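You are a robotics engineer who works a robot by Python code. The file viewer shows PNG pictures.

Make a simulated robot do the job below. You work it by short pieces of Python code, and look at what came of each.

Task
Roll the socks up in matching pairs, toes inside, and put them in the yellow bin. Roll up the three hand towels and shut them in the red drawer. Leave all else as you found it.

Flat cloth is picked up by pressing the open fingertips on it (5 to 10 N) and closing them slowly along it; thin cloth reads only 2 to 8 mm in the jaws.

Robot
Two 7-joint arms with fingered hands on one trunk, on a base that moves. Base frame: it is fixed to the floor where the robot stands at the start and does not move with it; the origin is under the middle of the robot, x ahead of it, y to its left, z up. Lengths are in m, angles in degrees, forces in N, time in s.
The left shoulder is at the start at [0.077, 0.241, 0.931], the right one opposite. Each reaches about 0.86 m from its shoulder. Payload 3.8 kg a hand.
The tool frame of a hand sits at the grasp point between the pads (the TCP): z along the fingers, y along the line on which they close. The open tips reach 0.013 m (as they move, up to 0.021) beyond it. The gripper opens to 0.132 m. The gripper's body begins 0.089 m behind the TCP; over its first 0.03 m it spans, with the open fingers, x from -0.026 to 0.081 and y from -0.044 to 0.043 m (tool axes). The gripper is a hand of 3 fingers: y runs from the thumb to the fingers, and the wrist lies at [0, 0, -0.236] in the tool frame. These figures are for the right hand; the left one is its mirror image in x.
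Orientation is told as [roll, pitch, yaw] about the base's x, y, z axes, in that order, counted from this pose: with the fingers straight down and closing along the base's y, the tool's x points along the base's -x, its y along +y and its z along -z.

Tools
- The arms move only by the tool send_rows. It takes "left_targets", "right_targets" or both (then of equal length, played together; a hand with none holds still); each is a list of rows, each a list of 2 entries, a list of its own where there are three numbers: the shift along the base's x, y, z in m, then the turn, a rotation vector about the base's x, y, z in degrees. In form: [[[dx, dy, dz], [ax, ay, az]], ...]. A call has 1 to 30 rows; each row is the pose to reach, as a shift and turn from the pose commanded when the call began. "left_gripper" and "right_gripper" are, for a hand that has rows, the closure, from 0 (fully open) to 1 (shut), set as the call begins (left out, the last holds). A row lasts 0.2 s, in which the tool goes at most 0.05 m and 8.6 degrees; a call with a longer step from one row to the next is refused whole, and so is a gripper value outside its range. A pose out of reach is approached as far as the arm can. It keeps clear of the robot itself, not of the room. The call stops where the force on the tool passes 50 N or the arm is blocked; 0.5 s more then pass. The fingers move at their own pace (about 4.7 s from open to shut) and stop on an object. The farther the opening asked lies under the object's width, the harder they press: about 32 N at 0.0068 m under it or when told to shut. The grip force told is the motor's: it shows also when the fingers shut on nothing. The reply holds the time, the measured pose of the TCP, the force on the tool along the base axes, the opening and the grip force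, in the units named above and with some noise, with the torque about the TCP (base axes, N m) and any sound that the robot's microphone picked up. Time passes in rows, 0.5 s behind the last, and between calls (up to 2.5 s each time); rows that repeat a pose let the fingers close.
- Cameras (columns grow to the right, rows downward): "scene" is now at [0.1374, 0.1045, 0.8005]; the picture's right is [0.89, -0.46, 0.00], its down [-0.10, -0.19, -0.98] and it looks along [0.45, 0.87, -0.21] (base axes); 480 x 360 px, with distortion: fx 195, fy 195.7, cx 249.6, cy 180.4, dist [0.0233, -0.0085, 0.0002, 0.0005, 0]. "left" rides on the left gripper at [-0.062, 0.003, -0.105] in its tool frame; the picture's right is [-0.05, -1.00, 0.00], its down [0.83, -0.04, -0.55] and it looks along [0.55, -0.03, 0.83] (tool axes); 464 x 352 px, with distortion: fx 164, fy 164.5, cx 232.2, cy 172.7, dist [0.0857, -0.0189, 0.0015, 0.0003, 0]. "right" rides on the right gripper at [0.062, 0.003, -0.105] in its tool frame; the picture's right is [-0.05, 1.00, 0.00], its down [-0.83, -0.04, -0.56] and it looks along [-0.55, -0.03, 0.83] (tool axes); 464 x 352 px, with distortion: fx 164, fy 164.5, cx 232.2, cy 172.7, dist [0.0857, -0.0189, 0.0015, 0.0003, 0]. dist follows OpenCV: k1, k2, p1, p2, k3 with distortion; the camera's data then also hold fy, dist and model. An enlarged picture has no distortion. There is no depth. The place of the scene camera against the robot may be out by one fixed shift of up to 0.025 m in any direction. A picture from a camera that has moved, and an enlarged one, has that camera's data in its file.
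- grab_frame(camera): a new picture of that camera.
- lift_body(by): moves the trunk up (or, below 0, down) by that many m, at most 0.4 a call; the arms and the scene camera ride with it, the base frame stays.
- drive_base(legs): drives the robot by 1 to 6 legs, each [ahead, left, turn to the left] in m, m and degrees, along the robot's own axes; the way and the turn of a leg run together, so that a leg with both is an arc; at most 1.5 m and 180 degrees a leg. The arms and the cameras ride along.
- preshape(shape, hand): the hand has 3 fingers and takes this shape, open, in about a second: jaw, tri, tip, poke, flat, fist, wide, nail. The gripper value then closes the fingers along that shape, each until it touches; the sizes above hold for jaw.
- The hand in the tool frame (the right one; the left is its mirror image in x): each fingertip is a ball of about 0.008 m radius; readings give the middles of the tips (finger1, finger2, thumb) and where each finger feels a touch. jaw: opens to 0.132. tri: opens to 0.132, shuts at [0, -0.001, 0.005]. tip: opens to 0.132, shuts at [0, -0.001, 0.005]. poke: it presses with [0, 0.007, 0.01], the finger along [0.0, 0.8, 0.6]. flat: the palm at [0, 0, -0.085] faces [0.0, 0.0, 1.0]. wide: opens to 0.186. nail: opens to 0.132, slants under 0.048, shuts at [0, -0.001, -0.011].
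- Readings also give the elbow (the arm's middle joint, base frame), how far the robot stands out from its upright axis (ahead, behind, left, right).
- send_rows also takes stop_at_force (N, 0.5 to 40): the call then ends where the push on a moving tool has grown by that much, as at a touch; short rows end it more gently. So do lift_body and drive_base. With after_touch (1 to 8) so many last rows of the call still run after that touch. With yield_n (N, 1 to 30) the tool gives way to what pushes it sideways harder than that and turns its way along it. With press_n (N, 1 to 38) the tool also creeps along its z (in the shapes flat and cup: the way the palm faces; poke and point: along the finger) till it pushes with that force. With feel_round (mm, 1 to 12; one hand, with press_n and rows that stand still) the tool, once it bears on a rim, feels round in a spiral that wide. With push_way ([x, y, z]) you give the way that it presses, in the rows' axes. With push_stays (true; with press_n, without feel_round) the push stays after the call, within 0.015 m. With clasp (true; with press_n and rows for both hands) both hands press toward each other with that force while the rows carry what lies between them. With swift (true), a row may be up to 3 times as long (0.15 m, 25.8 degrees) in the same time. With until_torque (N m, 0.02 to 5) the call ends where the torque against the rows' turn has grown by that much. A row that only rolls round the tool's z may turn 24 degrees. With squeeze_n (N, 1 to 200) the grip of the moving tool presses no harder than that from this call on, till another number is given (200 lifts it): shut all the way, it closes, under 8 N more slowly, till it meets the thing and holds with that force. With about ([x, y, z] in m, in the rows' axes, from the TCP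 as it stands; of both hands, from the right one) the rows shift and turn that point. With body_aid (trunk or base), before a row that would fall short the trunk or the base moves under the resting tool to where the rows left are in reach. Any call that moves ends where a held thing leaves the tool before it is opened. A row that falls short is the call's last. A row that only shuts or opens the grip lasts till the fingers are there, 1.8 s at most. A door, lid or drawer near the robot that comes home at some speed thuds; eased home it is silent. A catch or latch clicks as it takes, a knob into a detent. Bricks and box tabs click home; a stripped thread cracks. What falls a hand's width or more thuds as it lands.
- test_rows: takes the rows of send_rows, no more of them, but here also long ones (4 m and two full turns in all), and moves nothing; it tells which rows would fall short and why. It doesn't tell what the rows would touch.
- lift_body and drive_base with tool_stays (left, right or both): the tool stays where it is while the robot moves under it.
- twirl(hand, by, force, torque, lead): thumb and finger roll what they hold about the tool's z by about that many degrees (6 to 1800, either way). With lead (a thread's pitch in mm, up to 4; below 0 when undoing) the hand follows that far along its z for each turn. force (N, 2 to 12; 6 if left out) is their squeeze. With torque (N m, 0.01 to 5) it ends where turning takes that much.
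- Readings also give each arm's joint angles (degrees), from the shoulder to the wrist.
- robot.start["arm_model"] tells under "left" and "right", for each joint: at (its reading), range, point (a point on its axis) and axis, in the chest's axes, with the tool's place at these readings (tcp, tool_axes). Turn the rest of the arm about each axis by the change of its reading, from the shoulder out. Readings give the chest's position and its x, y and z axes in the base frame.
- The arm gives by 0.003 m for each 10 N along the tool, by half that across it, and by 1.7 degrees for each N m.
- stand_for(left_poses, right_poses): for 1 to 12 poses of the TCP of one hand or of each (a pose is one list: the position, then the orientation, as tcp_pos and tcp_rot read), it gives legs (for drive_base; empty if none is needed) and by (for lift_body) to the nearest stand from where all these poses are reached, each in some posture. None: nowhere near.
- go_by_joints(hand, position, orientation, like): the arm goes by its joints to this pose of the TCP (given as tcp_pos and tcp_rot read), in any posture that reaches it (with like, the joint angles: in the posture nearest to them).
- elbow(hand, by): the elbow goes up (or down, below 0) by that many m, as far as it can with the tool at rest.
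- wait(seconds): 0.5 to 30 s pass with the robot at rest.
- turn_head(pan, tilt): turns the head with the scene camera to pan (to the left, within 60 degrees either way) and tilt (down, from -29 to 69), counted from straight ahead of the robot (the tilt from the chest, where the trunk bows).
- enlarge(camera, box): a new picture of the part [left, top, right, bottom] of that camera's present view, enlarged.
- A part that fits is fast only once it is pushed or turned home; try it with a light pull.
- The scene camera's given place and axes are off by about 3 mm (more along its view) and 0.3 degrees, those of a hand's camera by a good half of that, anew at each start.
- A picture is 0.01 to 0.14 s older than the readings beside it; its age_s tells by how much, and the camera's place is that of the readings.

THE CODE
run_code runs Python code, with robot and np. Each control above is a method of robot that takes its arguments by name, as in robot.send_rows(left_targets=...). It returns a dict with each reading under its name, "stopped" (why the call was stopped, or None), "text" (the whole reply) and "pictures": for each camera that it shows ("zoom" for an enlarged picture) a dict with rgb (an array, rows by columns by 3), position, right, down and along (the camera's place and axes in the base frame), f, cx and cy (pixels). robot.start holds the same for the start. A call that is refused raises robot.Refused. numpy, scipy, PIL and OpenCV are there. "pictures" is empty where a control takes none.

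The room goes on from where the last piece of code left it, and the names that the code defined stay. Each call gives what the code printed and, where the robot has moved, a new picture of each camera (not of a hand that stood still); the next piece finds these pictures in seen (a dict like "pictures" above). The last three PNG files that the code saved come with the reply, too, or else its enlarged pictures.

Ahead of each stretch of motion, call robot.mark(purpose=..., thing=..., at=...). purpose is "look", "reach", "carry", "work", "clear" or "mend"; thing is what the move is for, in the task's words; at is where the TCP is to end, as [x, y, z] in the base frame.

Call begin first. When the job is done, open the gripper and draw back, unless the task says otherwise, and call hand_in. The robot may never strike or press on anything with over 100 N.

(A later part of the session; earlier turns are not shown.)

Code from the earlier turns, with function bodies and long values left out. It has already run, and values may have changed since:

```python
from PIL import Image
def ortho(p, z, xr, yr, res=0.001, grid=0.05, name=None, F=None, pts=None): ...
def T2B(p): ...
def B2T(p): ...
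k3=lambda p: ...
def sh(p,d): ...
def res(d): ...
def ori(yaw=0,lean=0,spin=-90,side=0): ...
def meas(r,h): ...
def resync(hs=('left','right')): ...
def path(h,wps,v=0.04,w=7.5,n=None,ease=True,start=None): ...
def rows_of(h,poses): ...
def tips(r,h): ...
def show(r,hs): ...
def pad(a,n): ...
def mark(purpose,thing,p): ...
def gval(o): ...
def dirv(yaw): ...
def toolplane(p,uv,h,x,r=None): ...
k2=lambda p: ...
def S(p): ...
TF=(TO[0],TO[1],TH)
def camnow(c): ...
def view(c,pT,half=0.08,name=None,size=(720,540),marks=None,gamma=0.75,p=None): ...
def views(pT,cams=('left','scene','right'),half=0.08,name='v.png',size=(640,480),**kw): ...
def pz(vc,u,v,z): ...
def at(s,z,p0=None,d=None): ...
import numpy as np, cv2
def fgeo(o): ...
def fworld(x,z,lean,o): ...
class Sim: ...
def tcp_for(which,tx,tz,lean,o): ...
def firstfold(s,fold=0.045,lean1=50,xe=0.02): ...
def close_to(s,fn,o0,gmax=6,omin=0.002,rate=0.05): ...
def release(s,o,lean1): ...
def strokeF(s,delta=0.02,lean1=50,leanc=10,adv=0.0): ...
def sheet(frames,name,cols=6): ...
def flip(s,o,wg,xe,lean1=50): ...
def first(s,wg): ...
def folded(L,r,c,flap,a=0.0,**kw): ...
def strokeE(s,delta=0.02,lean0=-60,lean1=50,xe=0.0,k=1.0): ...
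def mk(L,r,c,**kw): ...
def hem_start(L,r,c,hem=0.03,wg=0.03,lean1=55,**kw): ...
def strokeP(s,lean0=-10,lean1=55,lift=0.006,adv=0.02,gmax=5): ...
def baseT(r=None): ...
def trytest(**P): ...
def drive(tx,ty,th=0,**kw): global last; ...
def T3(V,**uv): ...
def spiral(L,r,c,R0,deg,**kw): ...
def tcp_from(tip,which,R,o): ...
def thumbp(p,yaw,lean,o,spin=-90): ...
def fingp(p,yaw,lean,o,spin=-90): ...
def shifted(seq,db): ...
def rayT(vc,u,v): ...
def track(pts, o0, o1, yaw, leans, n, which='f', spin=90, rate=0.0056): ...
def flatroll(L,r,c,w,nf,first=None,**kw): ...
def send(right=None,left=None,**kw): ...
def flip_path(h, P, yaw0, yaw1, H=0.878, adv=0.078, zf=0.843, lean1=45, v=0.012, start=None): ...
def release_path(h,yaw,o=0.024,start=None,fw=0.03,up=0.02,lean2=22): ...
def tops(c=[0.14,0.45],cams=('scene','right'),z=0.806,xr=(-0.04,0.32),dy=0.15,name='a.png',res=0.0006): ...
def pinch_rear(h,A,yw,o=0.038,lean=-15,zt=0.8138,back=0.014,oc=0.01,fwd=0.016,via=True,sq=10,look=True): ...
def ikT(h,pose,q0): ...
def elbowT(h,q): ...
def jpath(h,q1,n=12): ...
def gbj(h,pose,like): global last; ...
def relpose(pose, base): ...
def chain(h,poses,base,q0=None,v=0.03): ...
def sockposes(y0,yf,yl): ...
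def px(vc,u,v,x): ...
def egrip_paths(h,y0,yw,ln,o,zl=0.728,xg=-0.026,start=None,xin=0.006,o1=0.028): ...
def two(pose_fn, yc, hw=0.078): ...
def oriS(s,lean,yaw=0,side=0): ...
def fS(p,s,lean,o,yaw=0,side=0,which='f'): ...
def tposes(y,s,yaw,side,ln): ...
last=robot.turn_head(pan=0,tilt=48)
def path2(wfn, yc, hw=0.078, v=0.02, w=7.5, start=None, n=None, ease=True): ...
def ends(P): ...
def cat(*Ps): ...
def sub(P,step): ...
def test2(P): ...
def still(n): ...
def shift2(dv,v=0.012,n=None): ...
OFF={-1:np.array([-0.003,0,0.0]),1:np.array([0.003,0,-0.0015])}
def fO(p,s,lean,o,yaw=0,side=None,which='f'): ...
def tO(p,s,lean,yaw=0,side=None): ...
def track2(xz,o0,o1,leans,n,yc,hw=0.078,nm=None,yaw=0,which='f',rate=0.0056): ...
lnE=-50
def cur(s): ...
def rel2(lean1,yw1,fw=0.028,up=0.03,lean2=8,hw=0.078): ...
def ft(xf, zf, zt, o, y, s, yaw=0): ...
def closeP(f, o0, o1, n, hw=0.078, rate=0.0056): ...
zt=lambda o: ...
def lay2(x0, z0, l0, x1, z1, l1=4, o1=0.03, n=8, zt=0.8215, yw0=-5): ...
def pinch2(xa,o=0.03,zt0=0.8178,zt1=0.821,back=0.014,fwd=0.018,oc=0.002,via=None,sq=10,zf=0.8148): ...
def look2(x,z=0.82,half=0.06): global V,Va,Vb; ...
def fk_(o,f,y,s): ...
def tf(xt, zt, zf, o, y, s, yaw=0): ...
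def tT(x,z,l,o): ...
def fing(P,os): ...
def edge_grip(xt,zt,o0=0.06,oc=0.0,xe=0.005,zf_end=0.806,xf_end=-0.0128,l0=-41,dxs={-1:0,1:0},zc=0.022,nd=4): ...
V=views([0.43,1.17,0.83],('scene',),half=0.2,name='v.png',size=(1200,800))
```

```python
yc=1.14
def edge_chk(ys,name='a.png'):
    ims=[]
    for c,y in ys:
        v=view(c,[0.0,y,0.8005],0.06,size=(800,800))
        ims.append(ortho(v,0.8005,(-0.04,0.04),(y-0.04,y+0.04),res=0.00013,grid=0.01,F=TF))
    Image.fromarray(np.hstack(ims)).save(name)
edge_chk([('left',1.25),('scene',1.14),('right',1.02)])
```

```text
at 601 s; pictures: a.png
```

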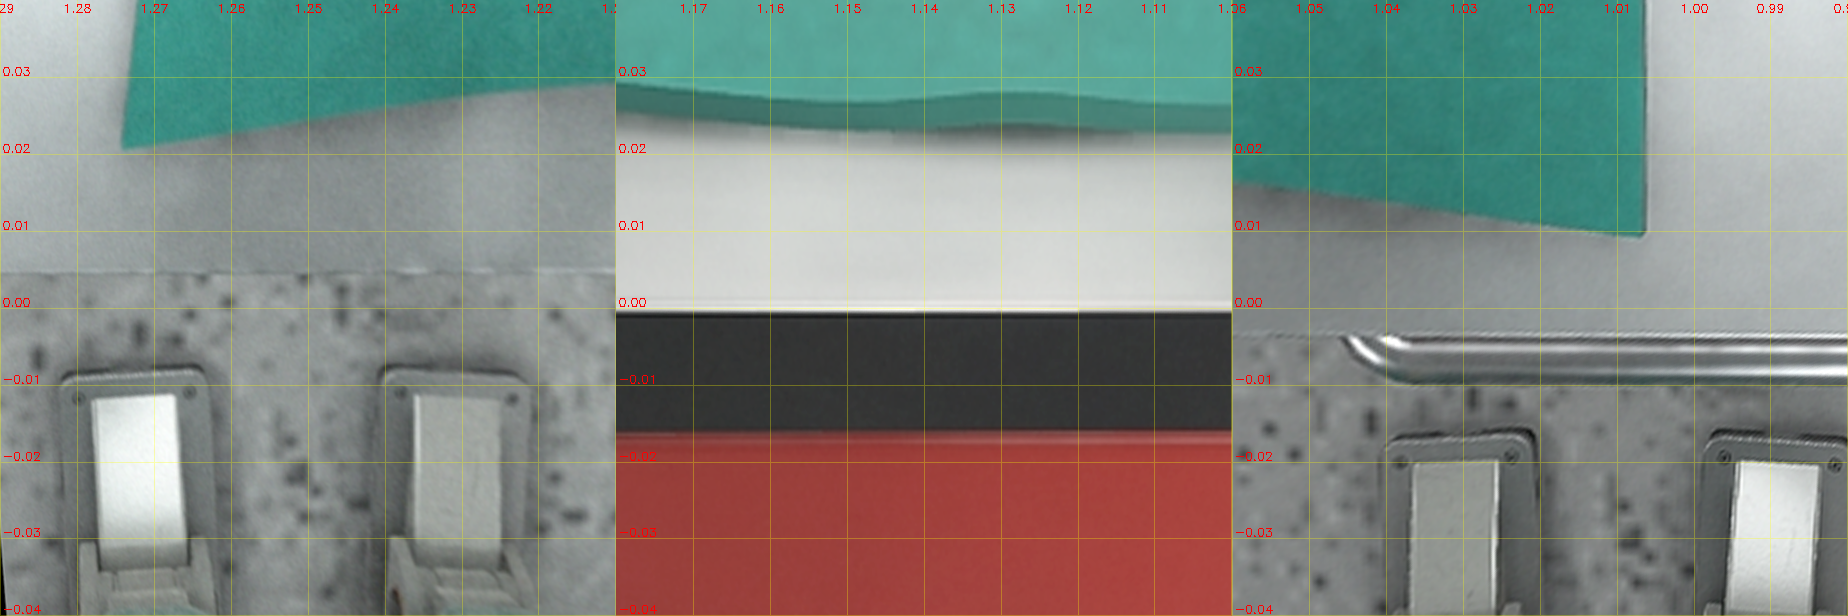

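```python
def first_edge(dr,xt=0.044,o=0.078):
    # dr: drag distance for each hand (s=-1,1)
    A=path2(lambda y,s:[fO([xt+dr[s],y,0.832],s,6,o,which='t'),fO([xt+dr[s],y,0.8128],s,8,o,which='t')],yc,v=0.018)
    B=path2(lambda y,s:[fO([xt,y,0.8125],s,0,o,which='t')],yc,v=0.011,start=ends(A))
    C=path2(lambda y,s:[fO([xt,y,0.8195],s,-6,o,which='t'),fO([xt,y,0.820],s,-26,o,which='t'),fO([xt+0.001,y,0.822],s,-44,o,which='t'),fO([-0.0135,y,0.758],s,-50,o)],yc,v=0.015,w=8,start=ends(B))
    return A,B,C
resync()
A,B,C=first_edge({-1:0.051,1:0.054})
fing(B['right']+C['right'],[0.078]*30)
t=test2(cat(A,B,C));print(t,len(A['right']),len(B['right']),len(C['right']))
if t=='OK':
    mark('work','green hand towel',B['right'][-1][0])
    r=send(**cat(A,B),rg=gval(0.078),lg=gval(0.078))
    V=views([0.0,yc,0.79],('scene',),half=0.17,name='v.png',size=(1400,700))
    Va=views([-0.01,yc-0.11,0.80],('right',),half=0.07,name='a.png',size=(900,600))
    Vb=views([-0.01,yc+0.11,0.80],('left',),half=0.07,name='b.png',size=(900,600))
```

```text
[-0.006  1.062  0.824] [0.088 1.062 0.813]
[-0.015  1.062  0.822] [0.08  1.062 0.813]
[-0.023  1.062  0.819] [0.071 1.062 0.813]
[-0.032  1.062  0.817] [0.063 1.062 0.813]
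[-0.041  1.062  0.815] [0.054 1.062 0.813]
[-0.049  1.062  0.813] [0.046 1.062 0.813]
[-0.054  1.062  0.812] [0.041 1.062 0.812]
[-0.053  1.062  0.81 ] [0.042 1.062 0.817]
[-0.052  1.062  0.803] [0.041 1.062 0.822]
[-0.049  1.062  0.791] [0.042 1.062 0.821]
[-0.044  1.062  0.779] [0.042 1.062 0.82 ]
[-0.039  1.062  0.769] [0.041 1.062 0.82 ]
[-0.031  1.062  0.759] [0.042 1.062 0.82 ]
[-0.022  1.062  0.756] [0.043 1.062 0.825]
[-0.017  1.062  0.758] [0.044 1.062 0.831]
OK 6 7 8
right T [-0.0072  1.061   0.817 ] z-axis [ 0.    0.1  -0.99] F [-0.9  1.1  1.7] open 0.0782 grip 0.0 q [107.5, 39.9, -120.5, 110.3, 91.2, -39.0, -93.6] tipz [0.8112 0.8132 0.8133]
left T [-4.0000e-04  1.2179e+00  8.1580e-01] z-axis [ 0.   -0.1  -0.99] F [ 0.9 -0.1  1.4] open 0.0782 grip 0.2 q [110.2, 38.7, -124.9, 109.5, 94.1, -34.9, -95.1] tipz [0.8094 0.8105 0.8121]
    time: 604.0 | left joints allow a turn about the tool's z of: [70.0, -290.0] | right joints allow a turn about the tool's z of: [290.0, -70.0]
at 604 s; pictures: scene, right, left, v.png, a.png, b.png
```

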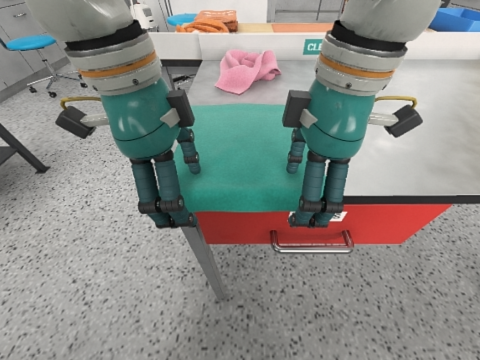

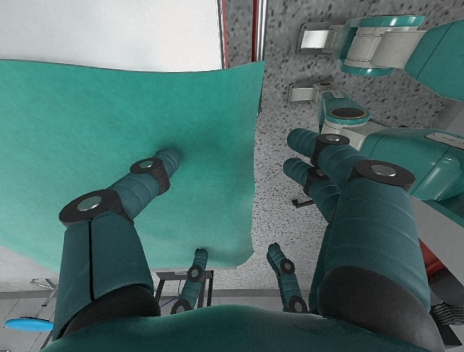

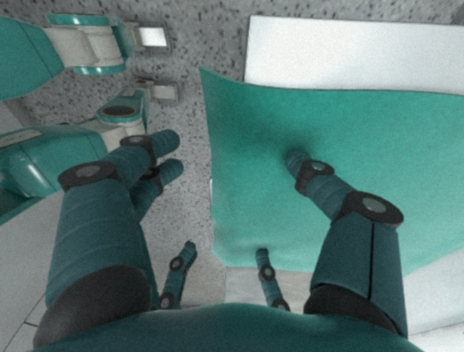

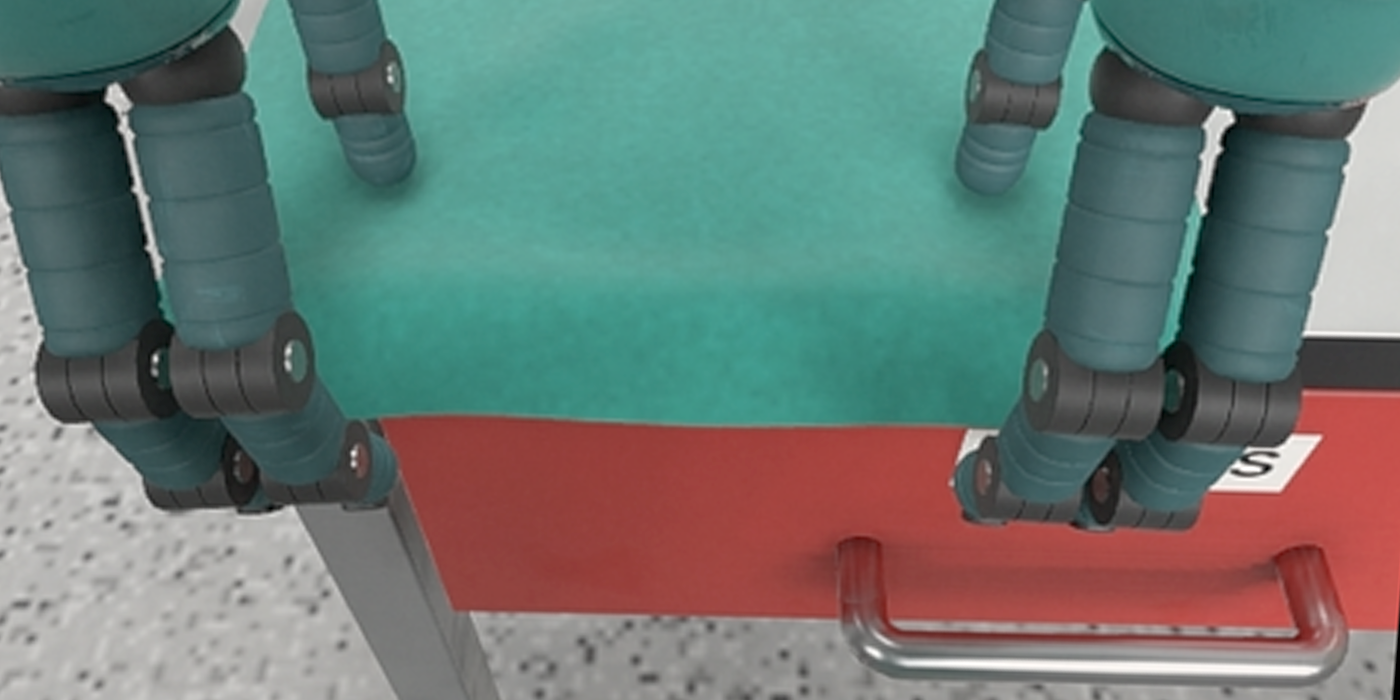

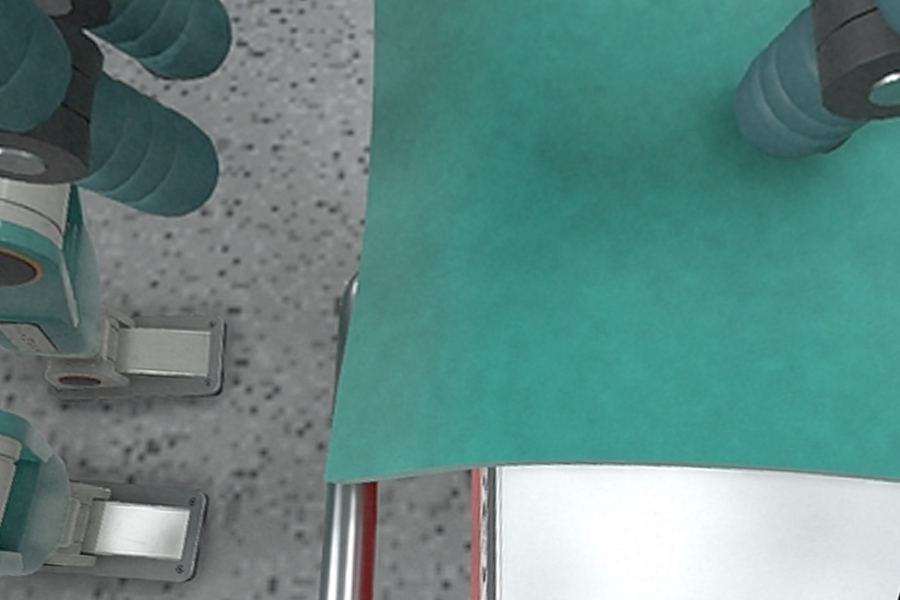

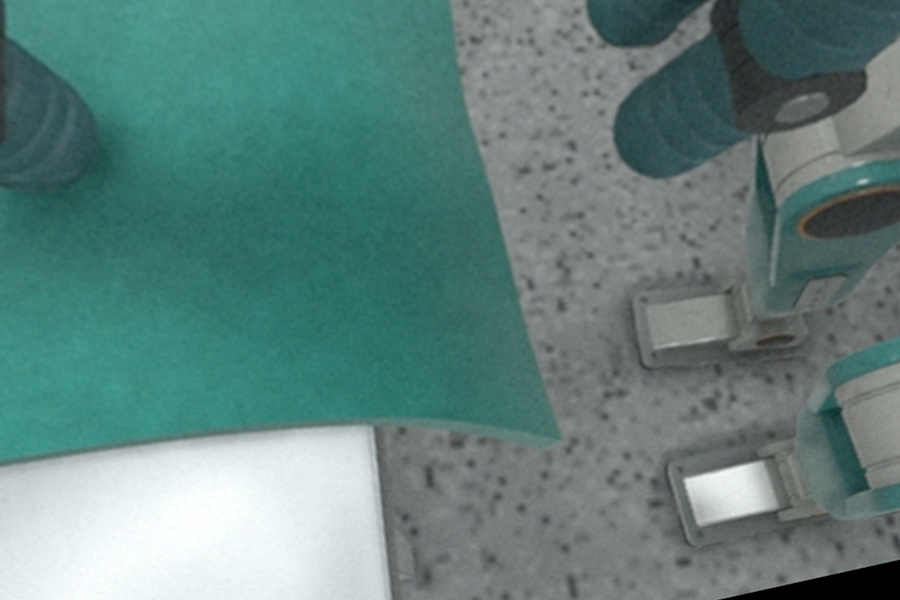

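```python
mark('reach','green hand towel',[-0.012,yc-0.078,0.812])
r=send(**C)
look2(-0.01,0.785,0.06)
```

```text
right T [0.0096 1.0614 0.7978] z-axis [ 0.76  0.1  -0.64] F [-0.6  0.5  0.6] open 0.0784 grip 0.0 q [91.0, 28.3, -126.2, 125.4, 8.6, -86.6, -35.1] tipz [0.7581 0.7593 0.8318]
left T [0.0162 1.2183 0.7957] z-axis [ 0.76 -0.1  -0.64] F [ 0.7  0.2 -0.9] open 0.0782 grip 0.1 q [91.1, 29.5, -126.9, 124.9, 7.9, -85.2, -35.1] tipz [0.756  0.7564 0.8304]
    time: 606.3 | left joints allow a turn about the tool's z of: [160.0, -330.0] | right joints allow a turn about the tool's z of: [330.0, -170.0]
at 606 s; pictures: scene, right, left, v.png, a.png, b.png
```

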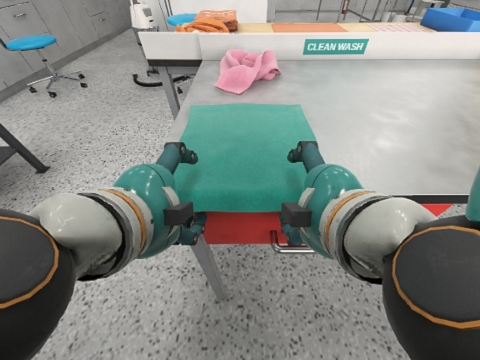

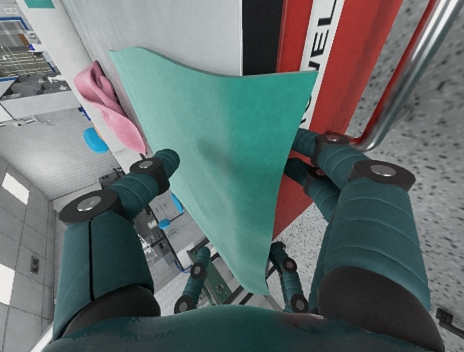

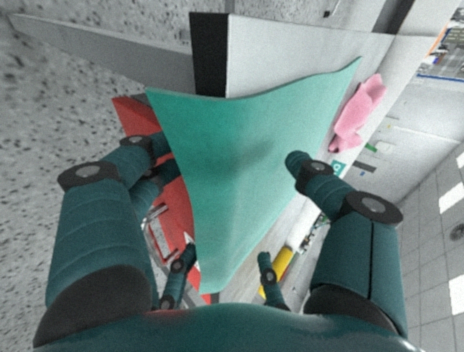

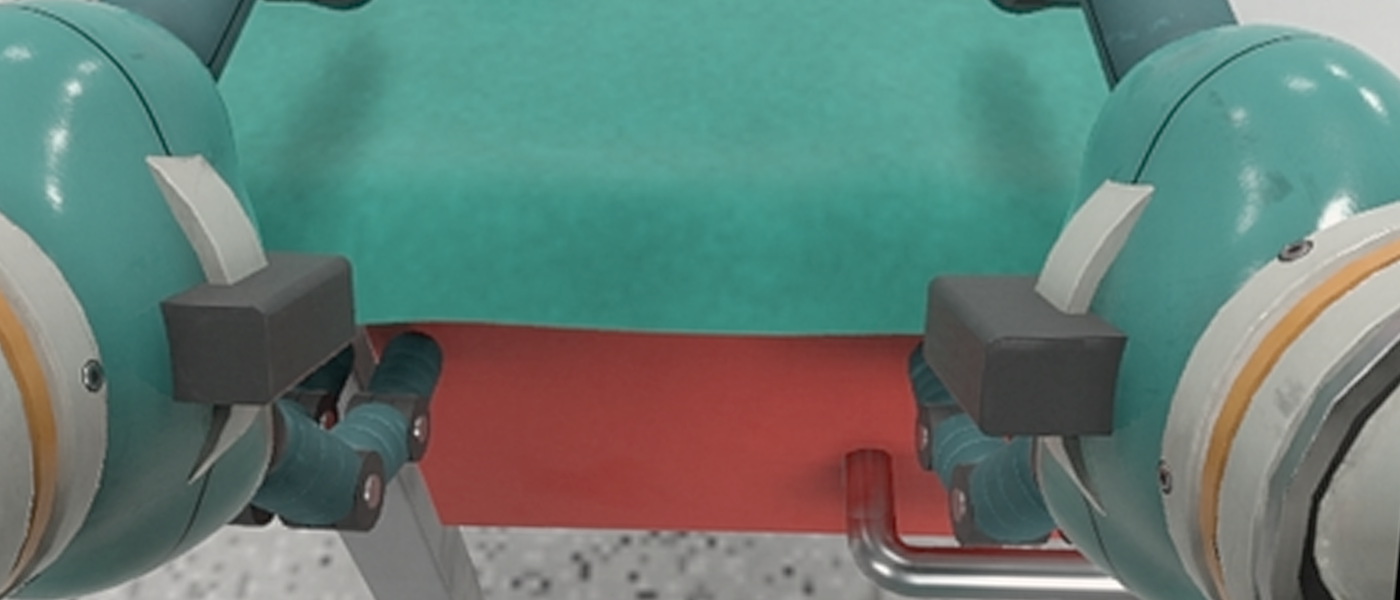

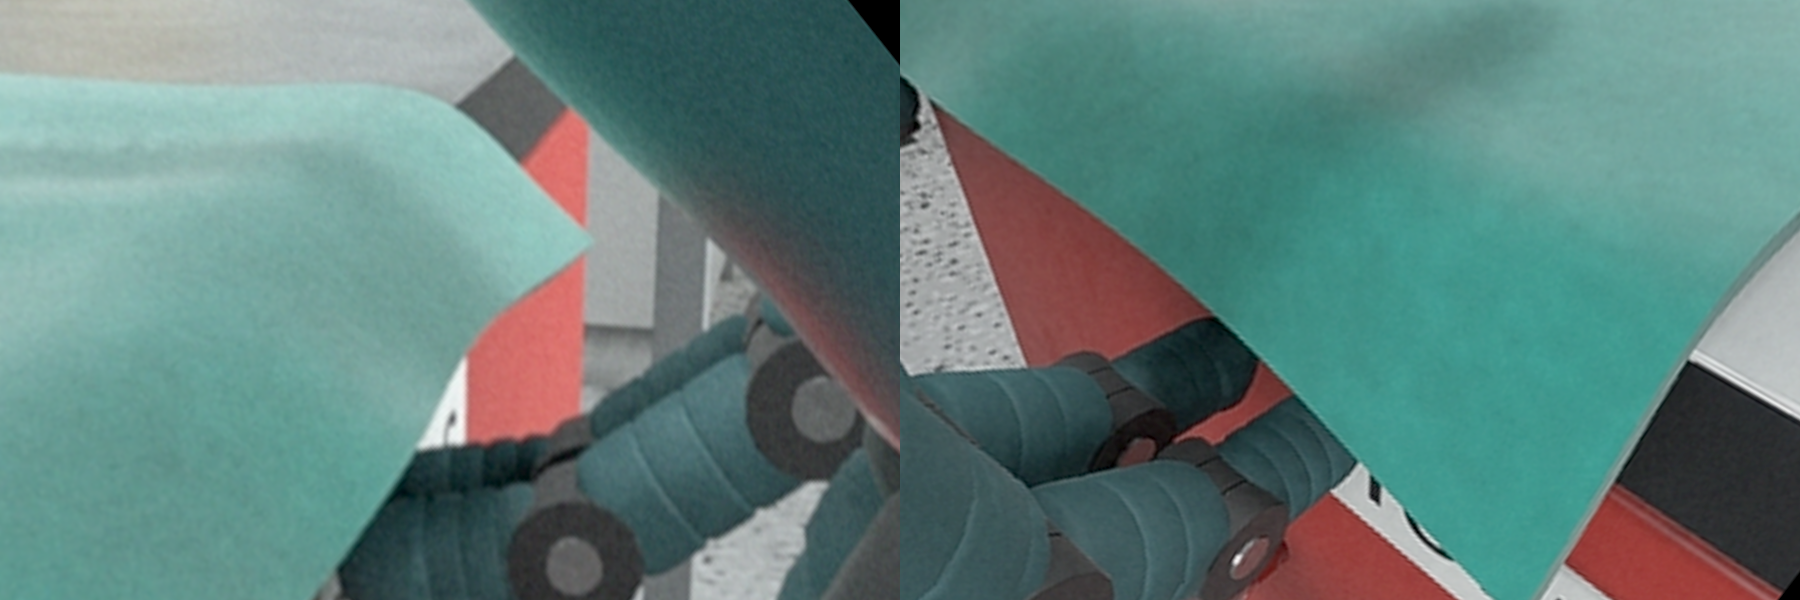

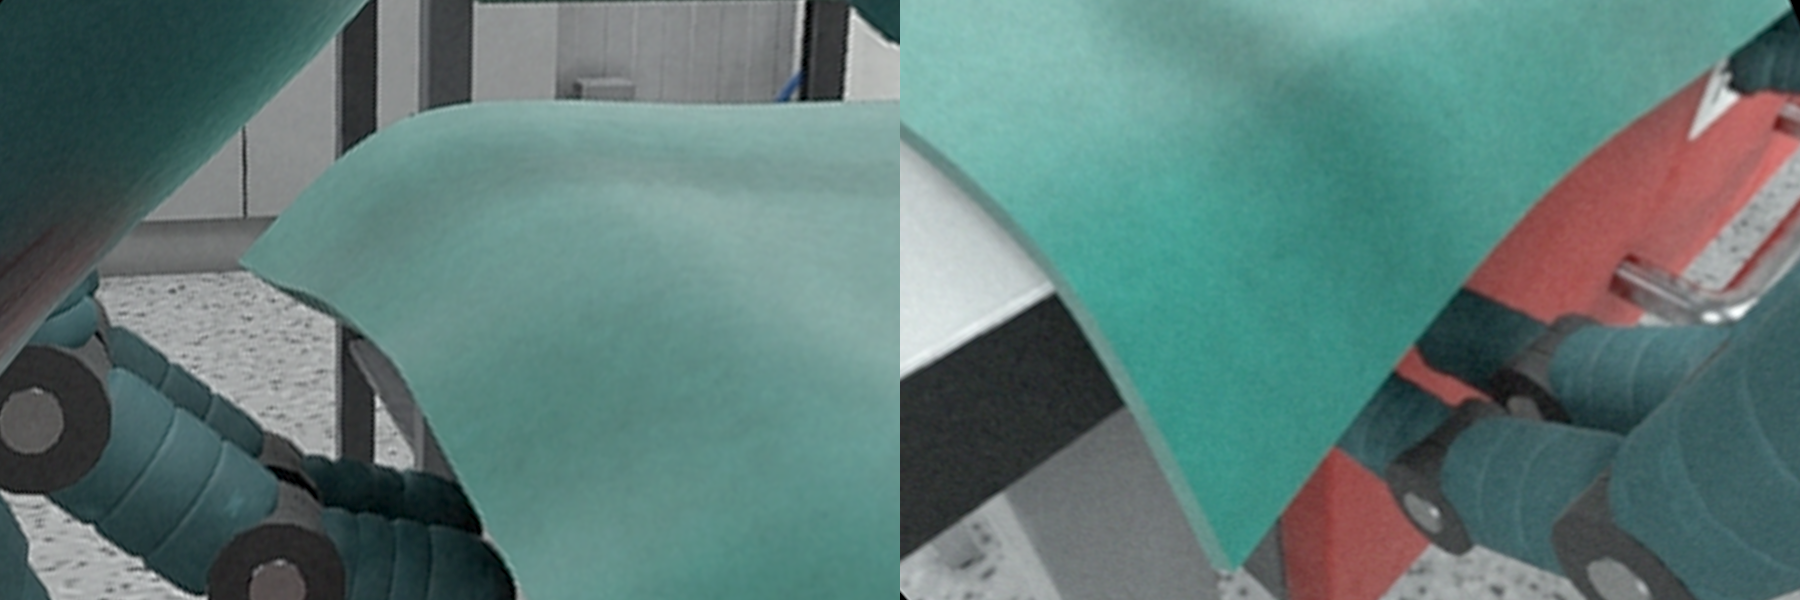

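```python
PB=track2([[-0.0135,0.758],[-0.014,0.785],[-0.0162,0.803]],0.078,0.0,(lnE,lnE),15,yc,nm=10)
r=send(**PB,rg=1.0,lg=1.0,squeeze_n=7)
look2(-0.01,0.81,0.06)
```

```text
right T [-0.0183  1.0607  0.8123] z-axis [ 0.76  0.1  -0.64] F [-0.8  0.2  0.1] open 0.0 grip 6.7 q [91.5, 27.2, -126.2, 131.0, 9.6, -92.7, -33.6] tipz [0.8026 0.8042 0.8182]
left T [-0.0117  1.218   0.8116] z-axis [ 0.76 -0.1  -0.64] F [ 0.5 -0.1 -0.1] open 0.0 grip 7.0 q [91.0, 28.9, -126.1, 130.8, 8.5, -91.6, -34.5] tipz [0.8018 0.803  0.815 ]
    time: 609.7 | left joints allow a turn about the tool's z of: [170.0, -330.0] | right joints allow a turn about the tool's z of: [330.0, -170.0]
at 610 s; pictures: scene, right, left, v.png, a.png, b.png
```

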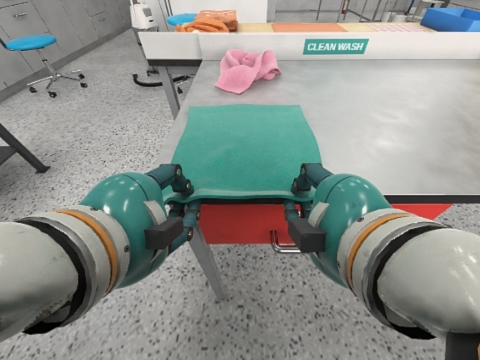

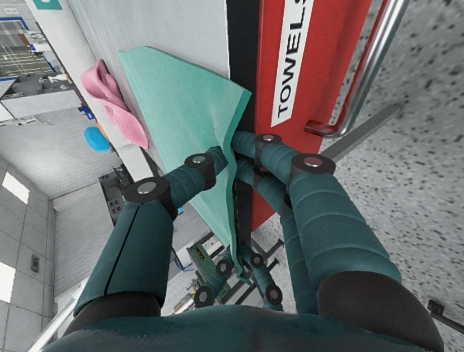

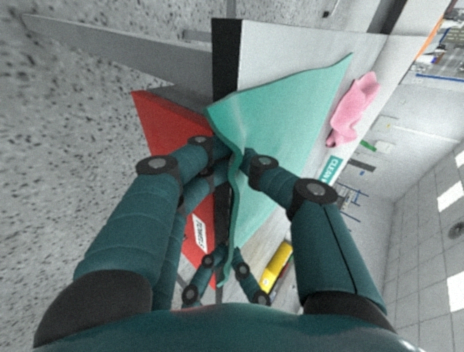

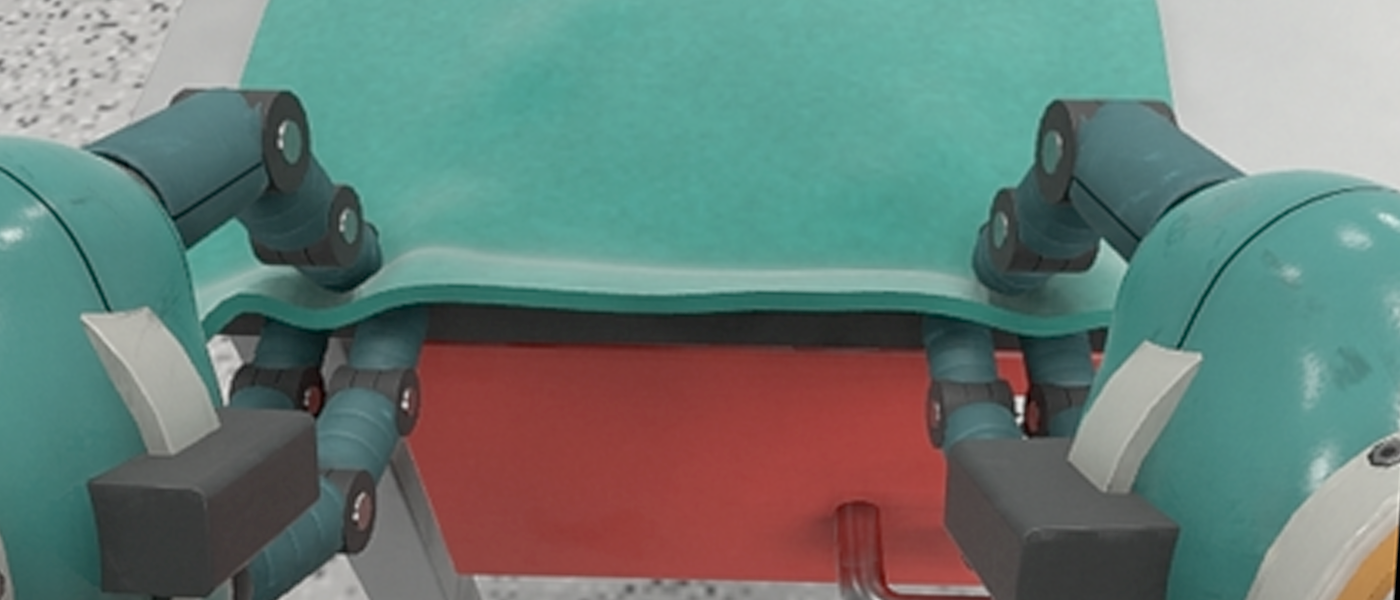

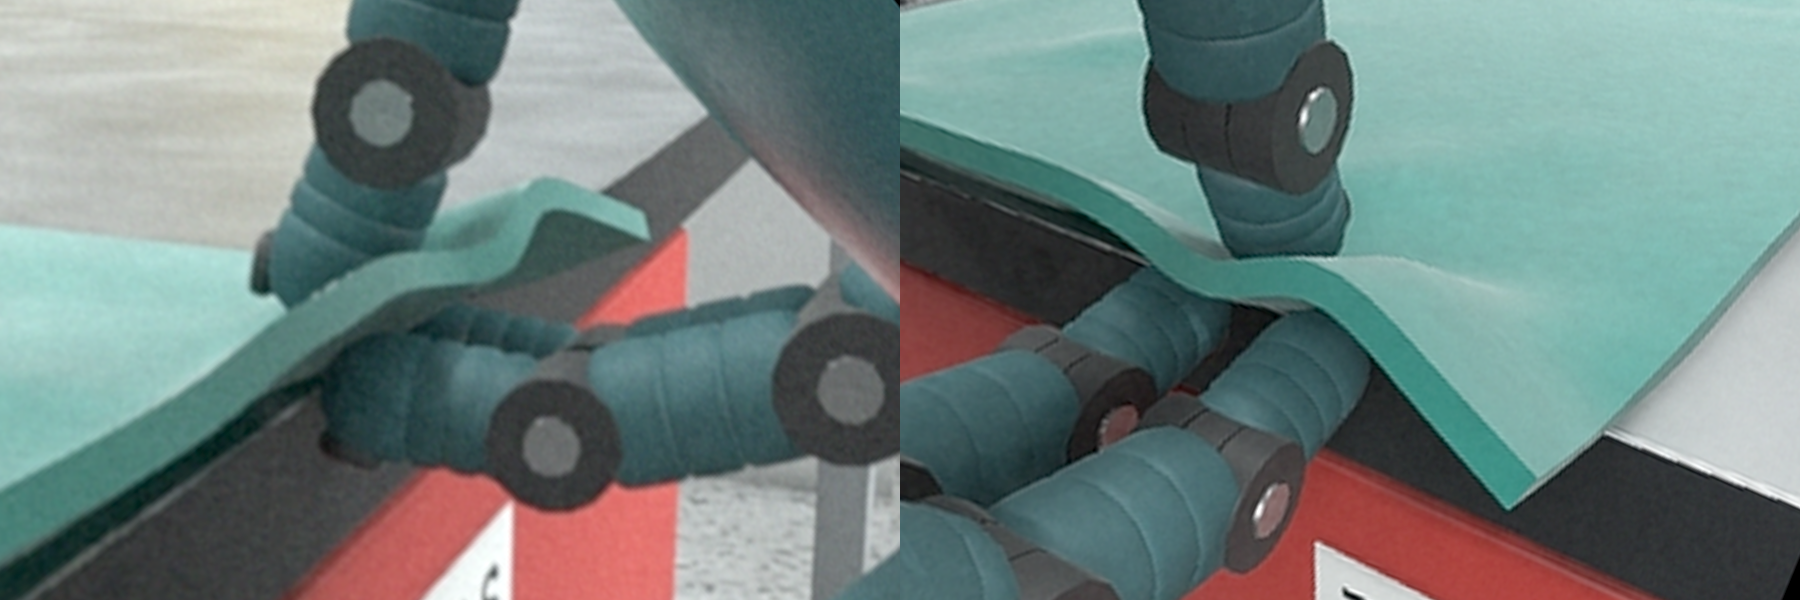

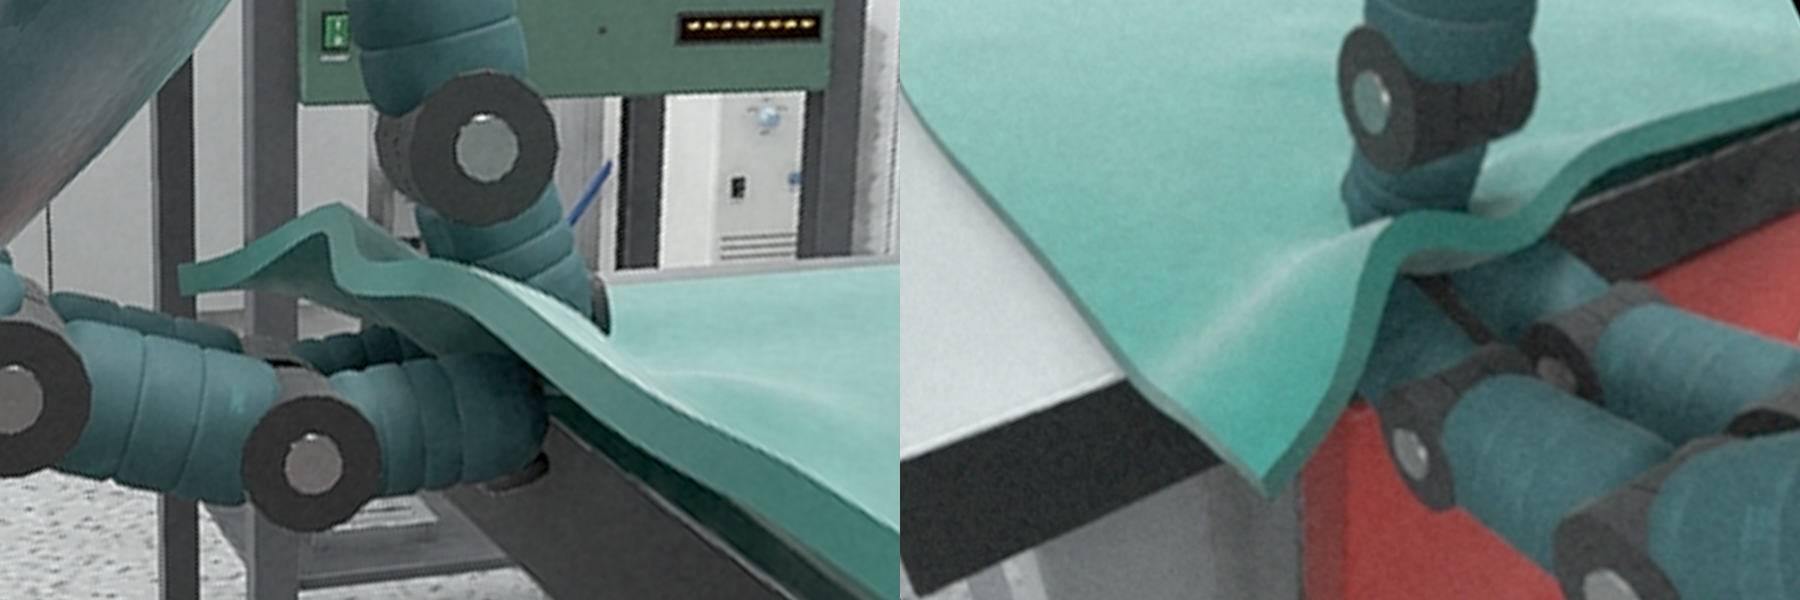

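```python
FL={1:dict(w=[(-0.006,0.826,-38,0),(0.008,0.837,-10,0),(0.024,0.840,18,-2),(0.038,0.835,38,-4),(0.045,0.831,45,-5)],lay=(0.037,0.831,45,0.052,0.8215),o=0.03,zt=0.8215,up=0.836,n=8),
    2:dict(w=[(-0.004,0.829,-38,0),(0.009,0.840,-10,0),(0.025,0.843,18,-2),(0.039,0.838,38,-4),(0.046,0.832,44,-5)],lay=(0.038,0.8325,44,0.053,0.8255),o=0.034,zt=0.8215,up=0.846,n=8),
    3:dict(w=[(-0.005,0.832,-38,0),(0.009,0.845,-10,0),(0.027,0.849,18,-2),(0.043,0.843,37,-4),(0.052,0.836,43,-5)],lay=(0.044,0.836,43,0.061,0.8305),o=0.036,zt=0.823,up=0.854,n=8),
    4:dict(w=[(-0.006,0.834,-38,0),(0.009,0.849,-10,0),(0.029,0.853,18,-2),(0.047,0.847,36,-4),(0.057,0.839,42,-5)],lay=(0.049,0.839,42,0.068,0.835),o=0.04,zt=0.824,up=0.862,n=9),
    5:dict(w=[(-0.006,0.836,-38,0),(0.009,0.851,-10,0),(0.029,0.856,18,-2),(0.047,0.850,36,-4),(0.057,0.842,42,-5)],lay=(0.049,0.842,42,0.061,0.84),o=0.042,zt=0.826,up=0.866,n=9)}
def flip(k,thing):
    PF=path2(lambda y,s:[tO([x,y,z],s,l,yw) for x,z,l,yw in FL[k]['w']],yc,v=0.013,w=8)
    t=trytest(**PF)
    if t!='OK': print(t);return None
    mark('work',thing,PF['right'][-1][0]);return send(**PF)
def lay(k):
    d=FL[k];PL=lay2(*d['lay'],o1=d['o'],zt=d['zt'],n=d['n'])
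    PU=path2(lambda y,s:[fO([d['lay'][3]-0.002,y,d['up']],s,-3,d['o'])],yc,v=0.012,start=ends(PL))
    return send(**cat(PL,PU),rg=gval(d['o']),lg=gval(d['o']))
def lookp(z=0.815):
    look2(0.045,z,0.06);tops([0.12,yc],('right','left'),z=z,xr=(-0.03,0.22),dy=0.16,name='v.png',res=0.0004)
r=flip(1,'green hand towel')
if r: r=lay(1);lookp(0.812)
```

```text
right T [0.0416 1.0617 0.8319] z-axis [-0.69  0.17 -0.71] F [-1.3  1.3  0.6] open 0.0 grip 7.3 q [87.3, 19.8, -104.4, 36.7, 141.2, -97.6, -146.8] tipz [0.8318 0.8332 0.8222]
left T [0.0475 1.2174 0.8304] z-axis [-0.69 -0.17 -0.7 ] F [-0.   0.6 -0.4] open 0.0 grip 7.3 q [86.3, 18.6, -103.3, 32.6, 139.7, -99.8, -148.4] tipz [0.8291 0.8313 0.8214]
    time: 613.1 | left joints allow a turn about the tool's z of: [20.0, -320.0] | right joints allow a turn about the tool's z of: [320.0, -30.0]
right T [0.0691 1.0612 0.8421] z-axis [ 0.05  0.1  -0.99] F [-1.1  0.9  0.6] open 0.0297 grip 0.0 q [107.1, 40.4, -116.4, 97.8, 101.1, -43.7, -109.1] tipz [0.8345 0.8373 0.8388]
left T [0.0752 1.2188 0.8405] z-axis [ 0.05 -0.11 -0.99] F [ 0.3  0.3 -0.8] open 0.0315 grip 0.1 q [107.5, 40.5, -117.9, 96.9, 102.8, -42.5, -111.0] tipz [0.8327 0.8356 0.8374]
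    time: 615.6 | left joints allow a turn about the tool's z of: [60.0, -310.0] | right joints allow a turn about the tool's z of: [310.0, -60.0]
at 616 s; pictures: scene, right, left, a.png, b.png, v.png
```

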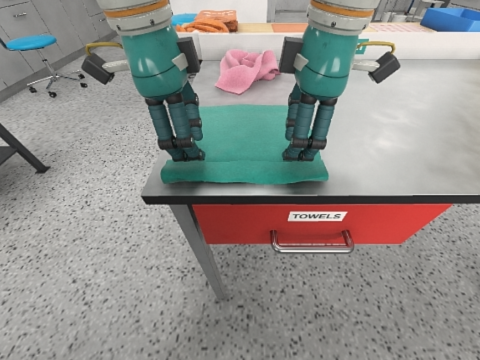

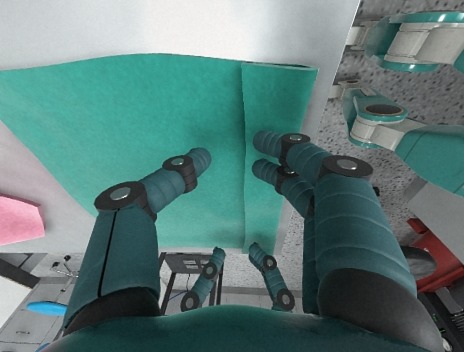

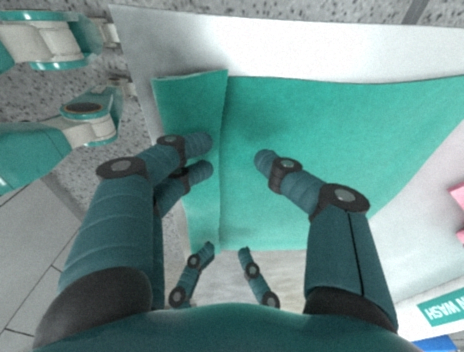

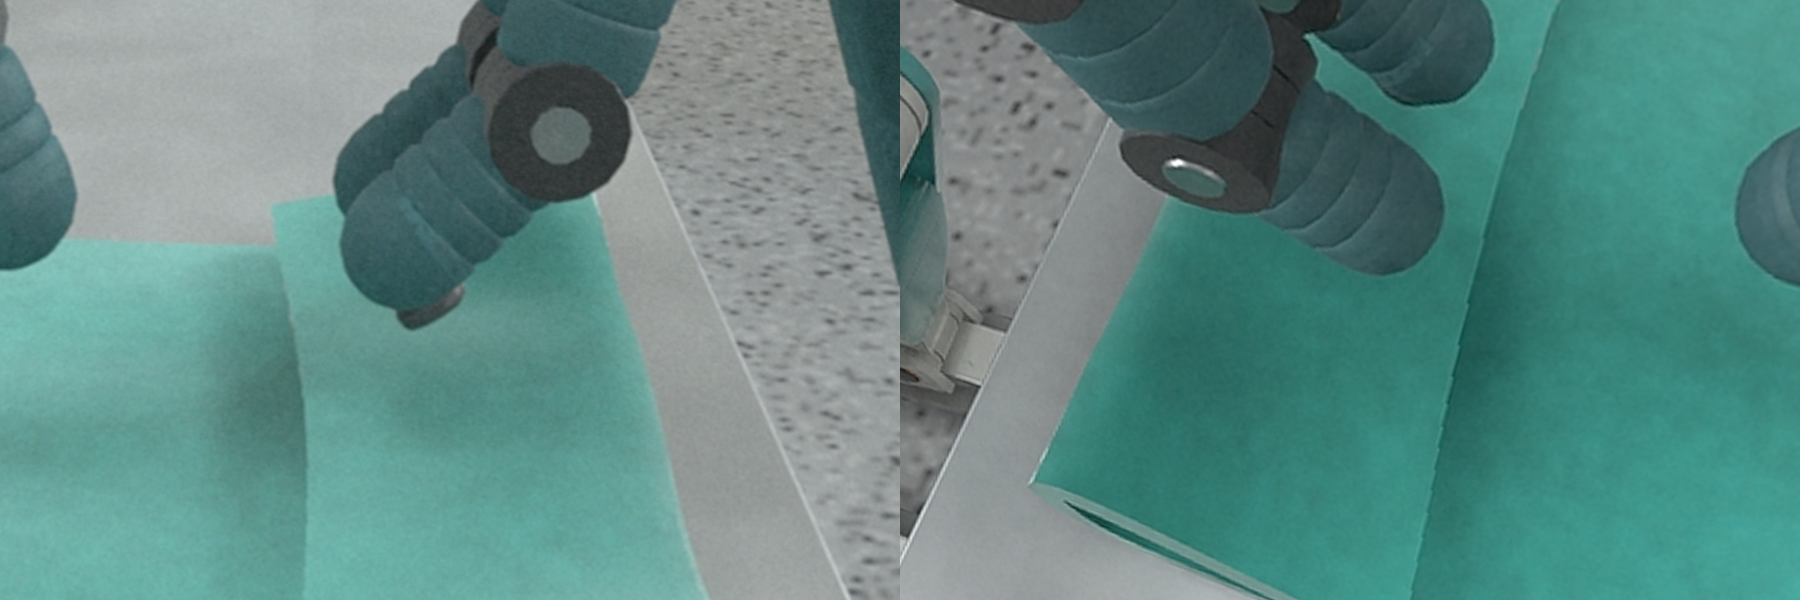

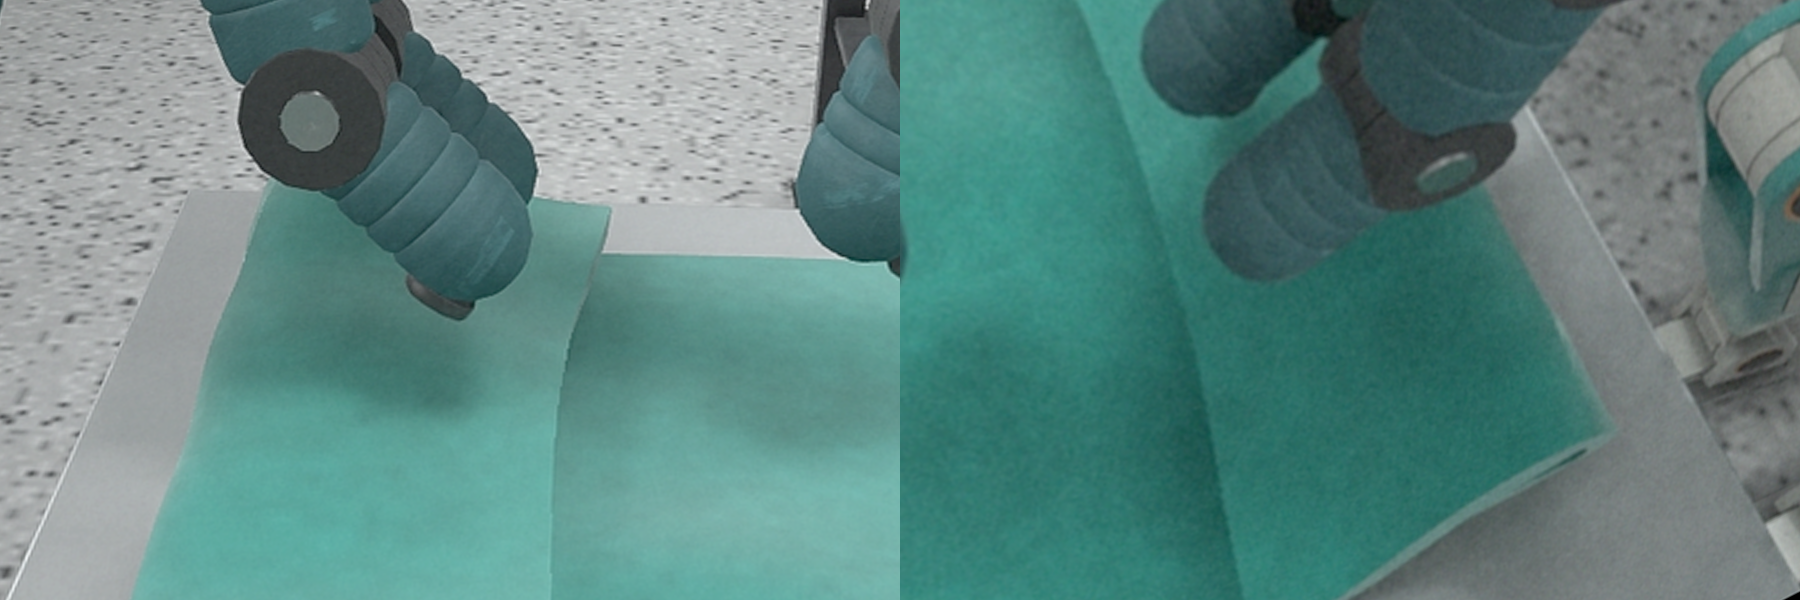

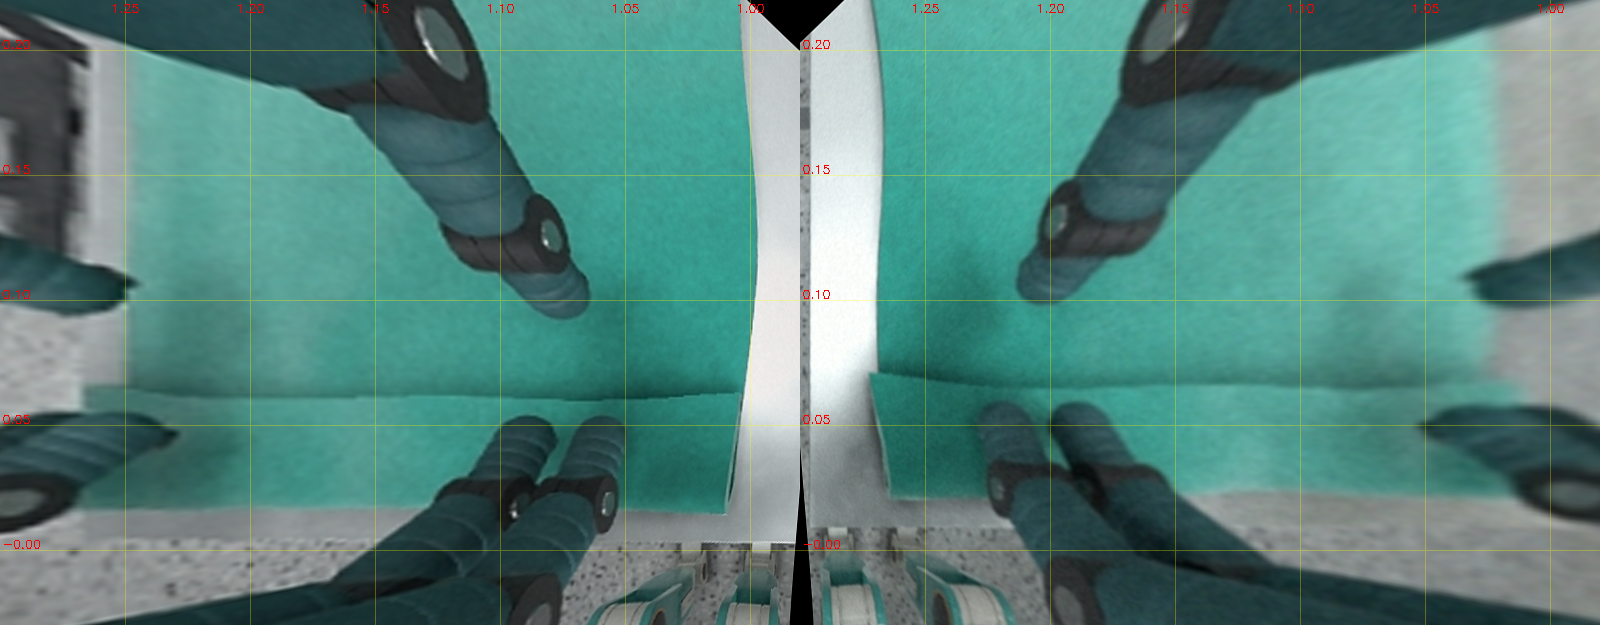

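```python
def grip(xt,zt,o0,l0,thing,**kw):
    A,B=edge_grip(xt,zt,o0=o0,l0=l0,**kw)
    xs=[(p+R@np.array([0,o0/2+0.008,0.005]))[0]-OFF[s][0] for h,s in (('right',-1),('left',1)) for p,R in A[h][-3:]]
    print('finger x at touchdown',np.round(xs,4))
    t=test2(cat(A,B))
    if t!='OK' or max(xs)>-0.0145: print(t,'not run');return None
    mark('reach',thing,B['right'][-1][0])
    send(**A,rg=gval(o0),lg=gval(o0),quiet=True)
    r=send(**B,rg=1.0,lg=1.0,squeeze_n=7)
    look2(0.0,0.815,0.06);return r
r=grip(0.041,0.8162,0.06,-40,'green hand towel',xf_end=-0.0135,zf_end=0.8062,xe=0.004)
```

```text
finger x at touchdown [-0.0215 -0.0183 -0.017  -0.0215 -0.0183 -0.017 ]
right T [-0.0147  1.0612  0.8149] z-axis [ 0.76  0.1  -0.64] F [-0.8  0.8  0.4] open 0.0 grip 6.7 q [93.1, 26.9, -126.9, 131.1, 10.3, -91.9, -32.7] tipz [0.8048 0.8074 0.8219]
left T [-0.0087  1.2181  0.814 ] z-axis [ 0.76 -0.1  -0.64] F [ 0.4 -0.1 -0.6] open 0.0 grip 6.1 q [93.1, 28.1, -127.5, 130.8, 9.3, -90.8, -32.5] tipz [0.8049 0.8066 0.8207]
    time: 620.6 | left joints allow a turn about the tool's z of: [170.0, -330.0] | right joints allow a turn about the tool's z of: [330.0, -170.0]
at 622 s; pictures: scene, right, left, v.png, a.png, b.png
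```

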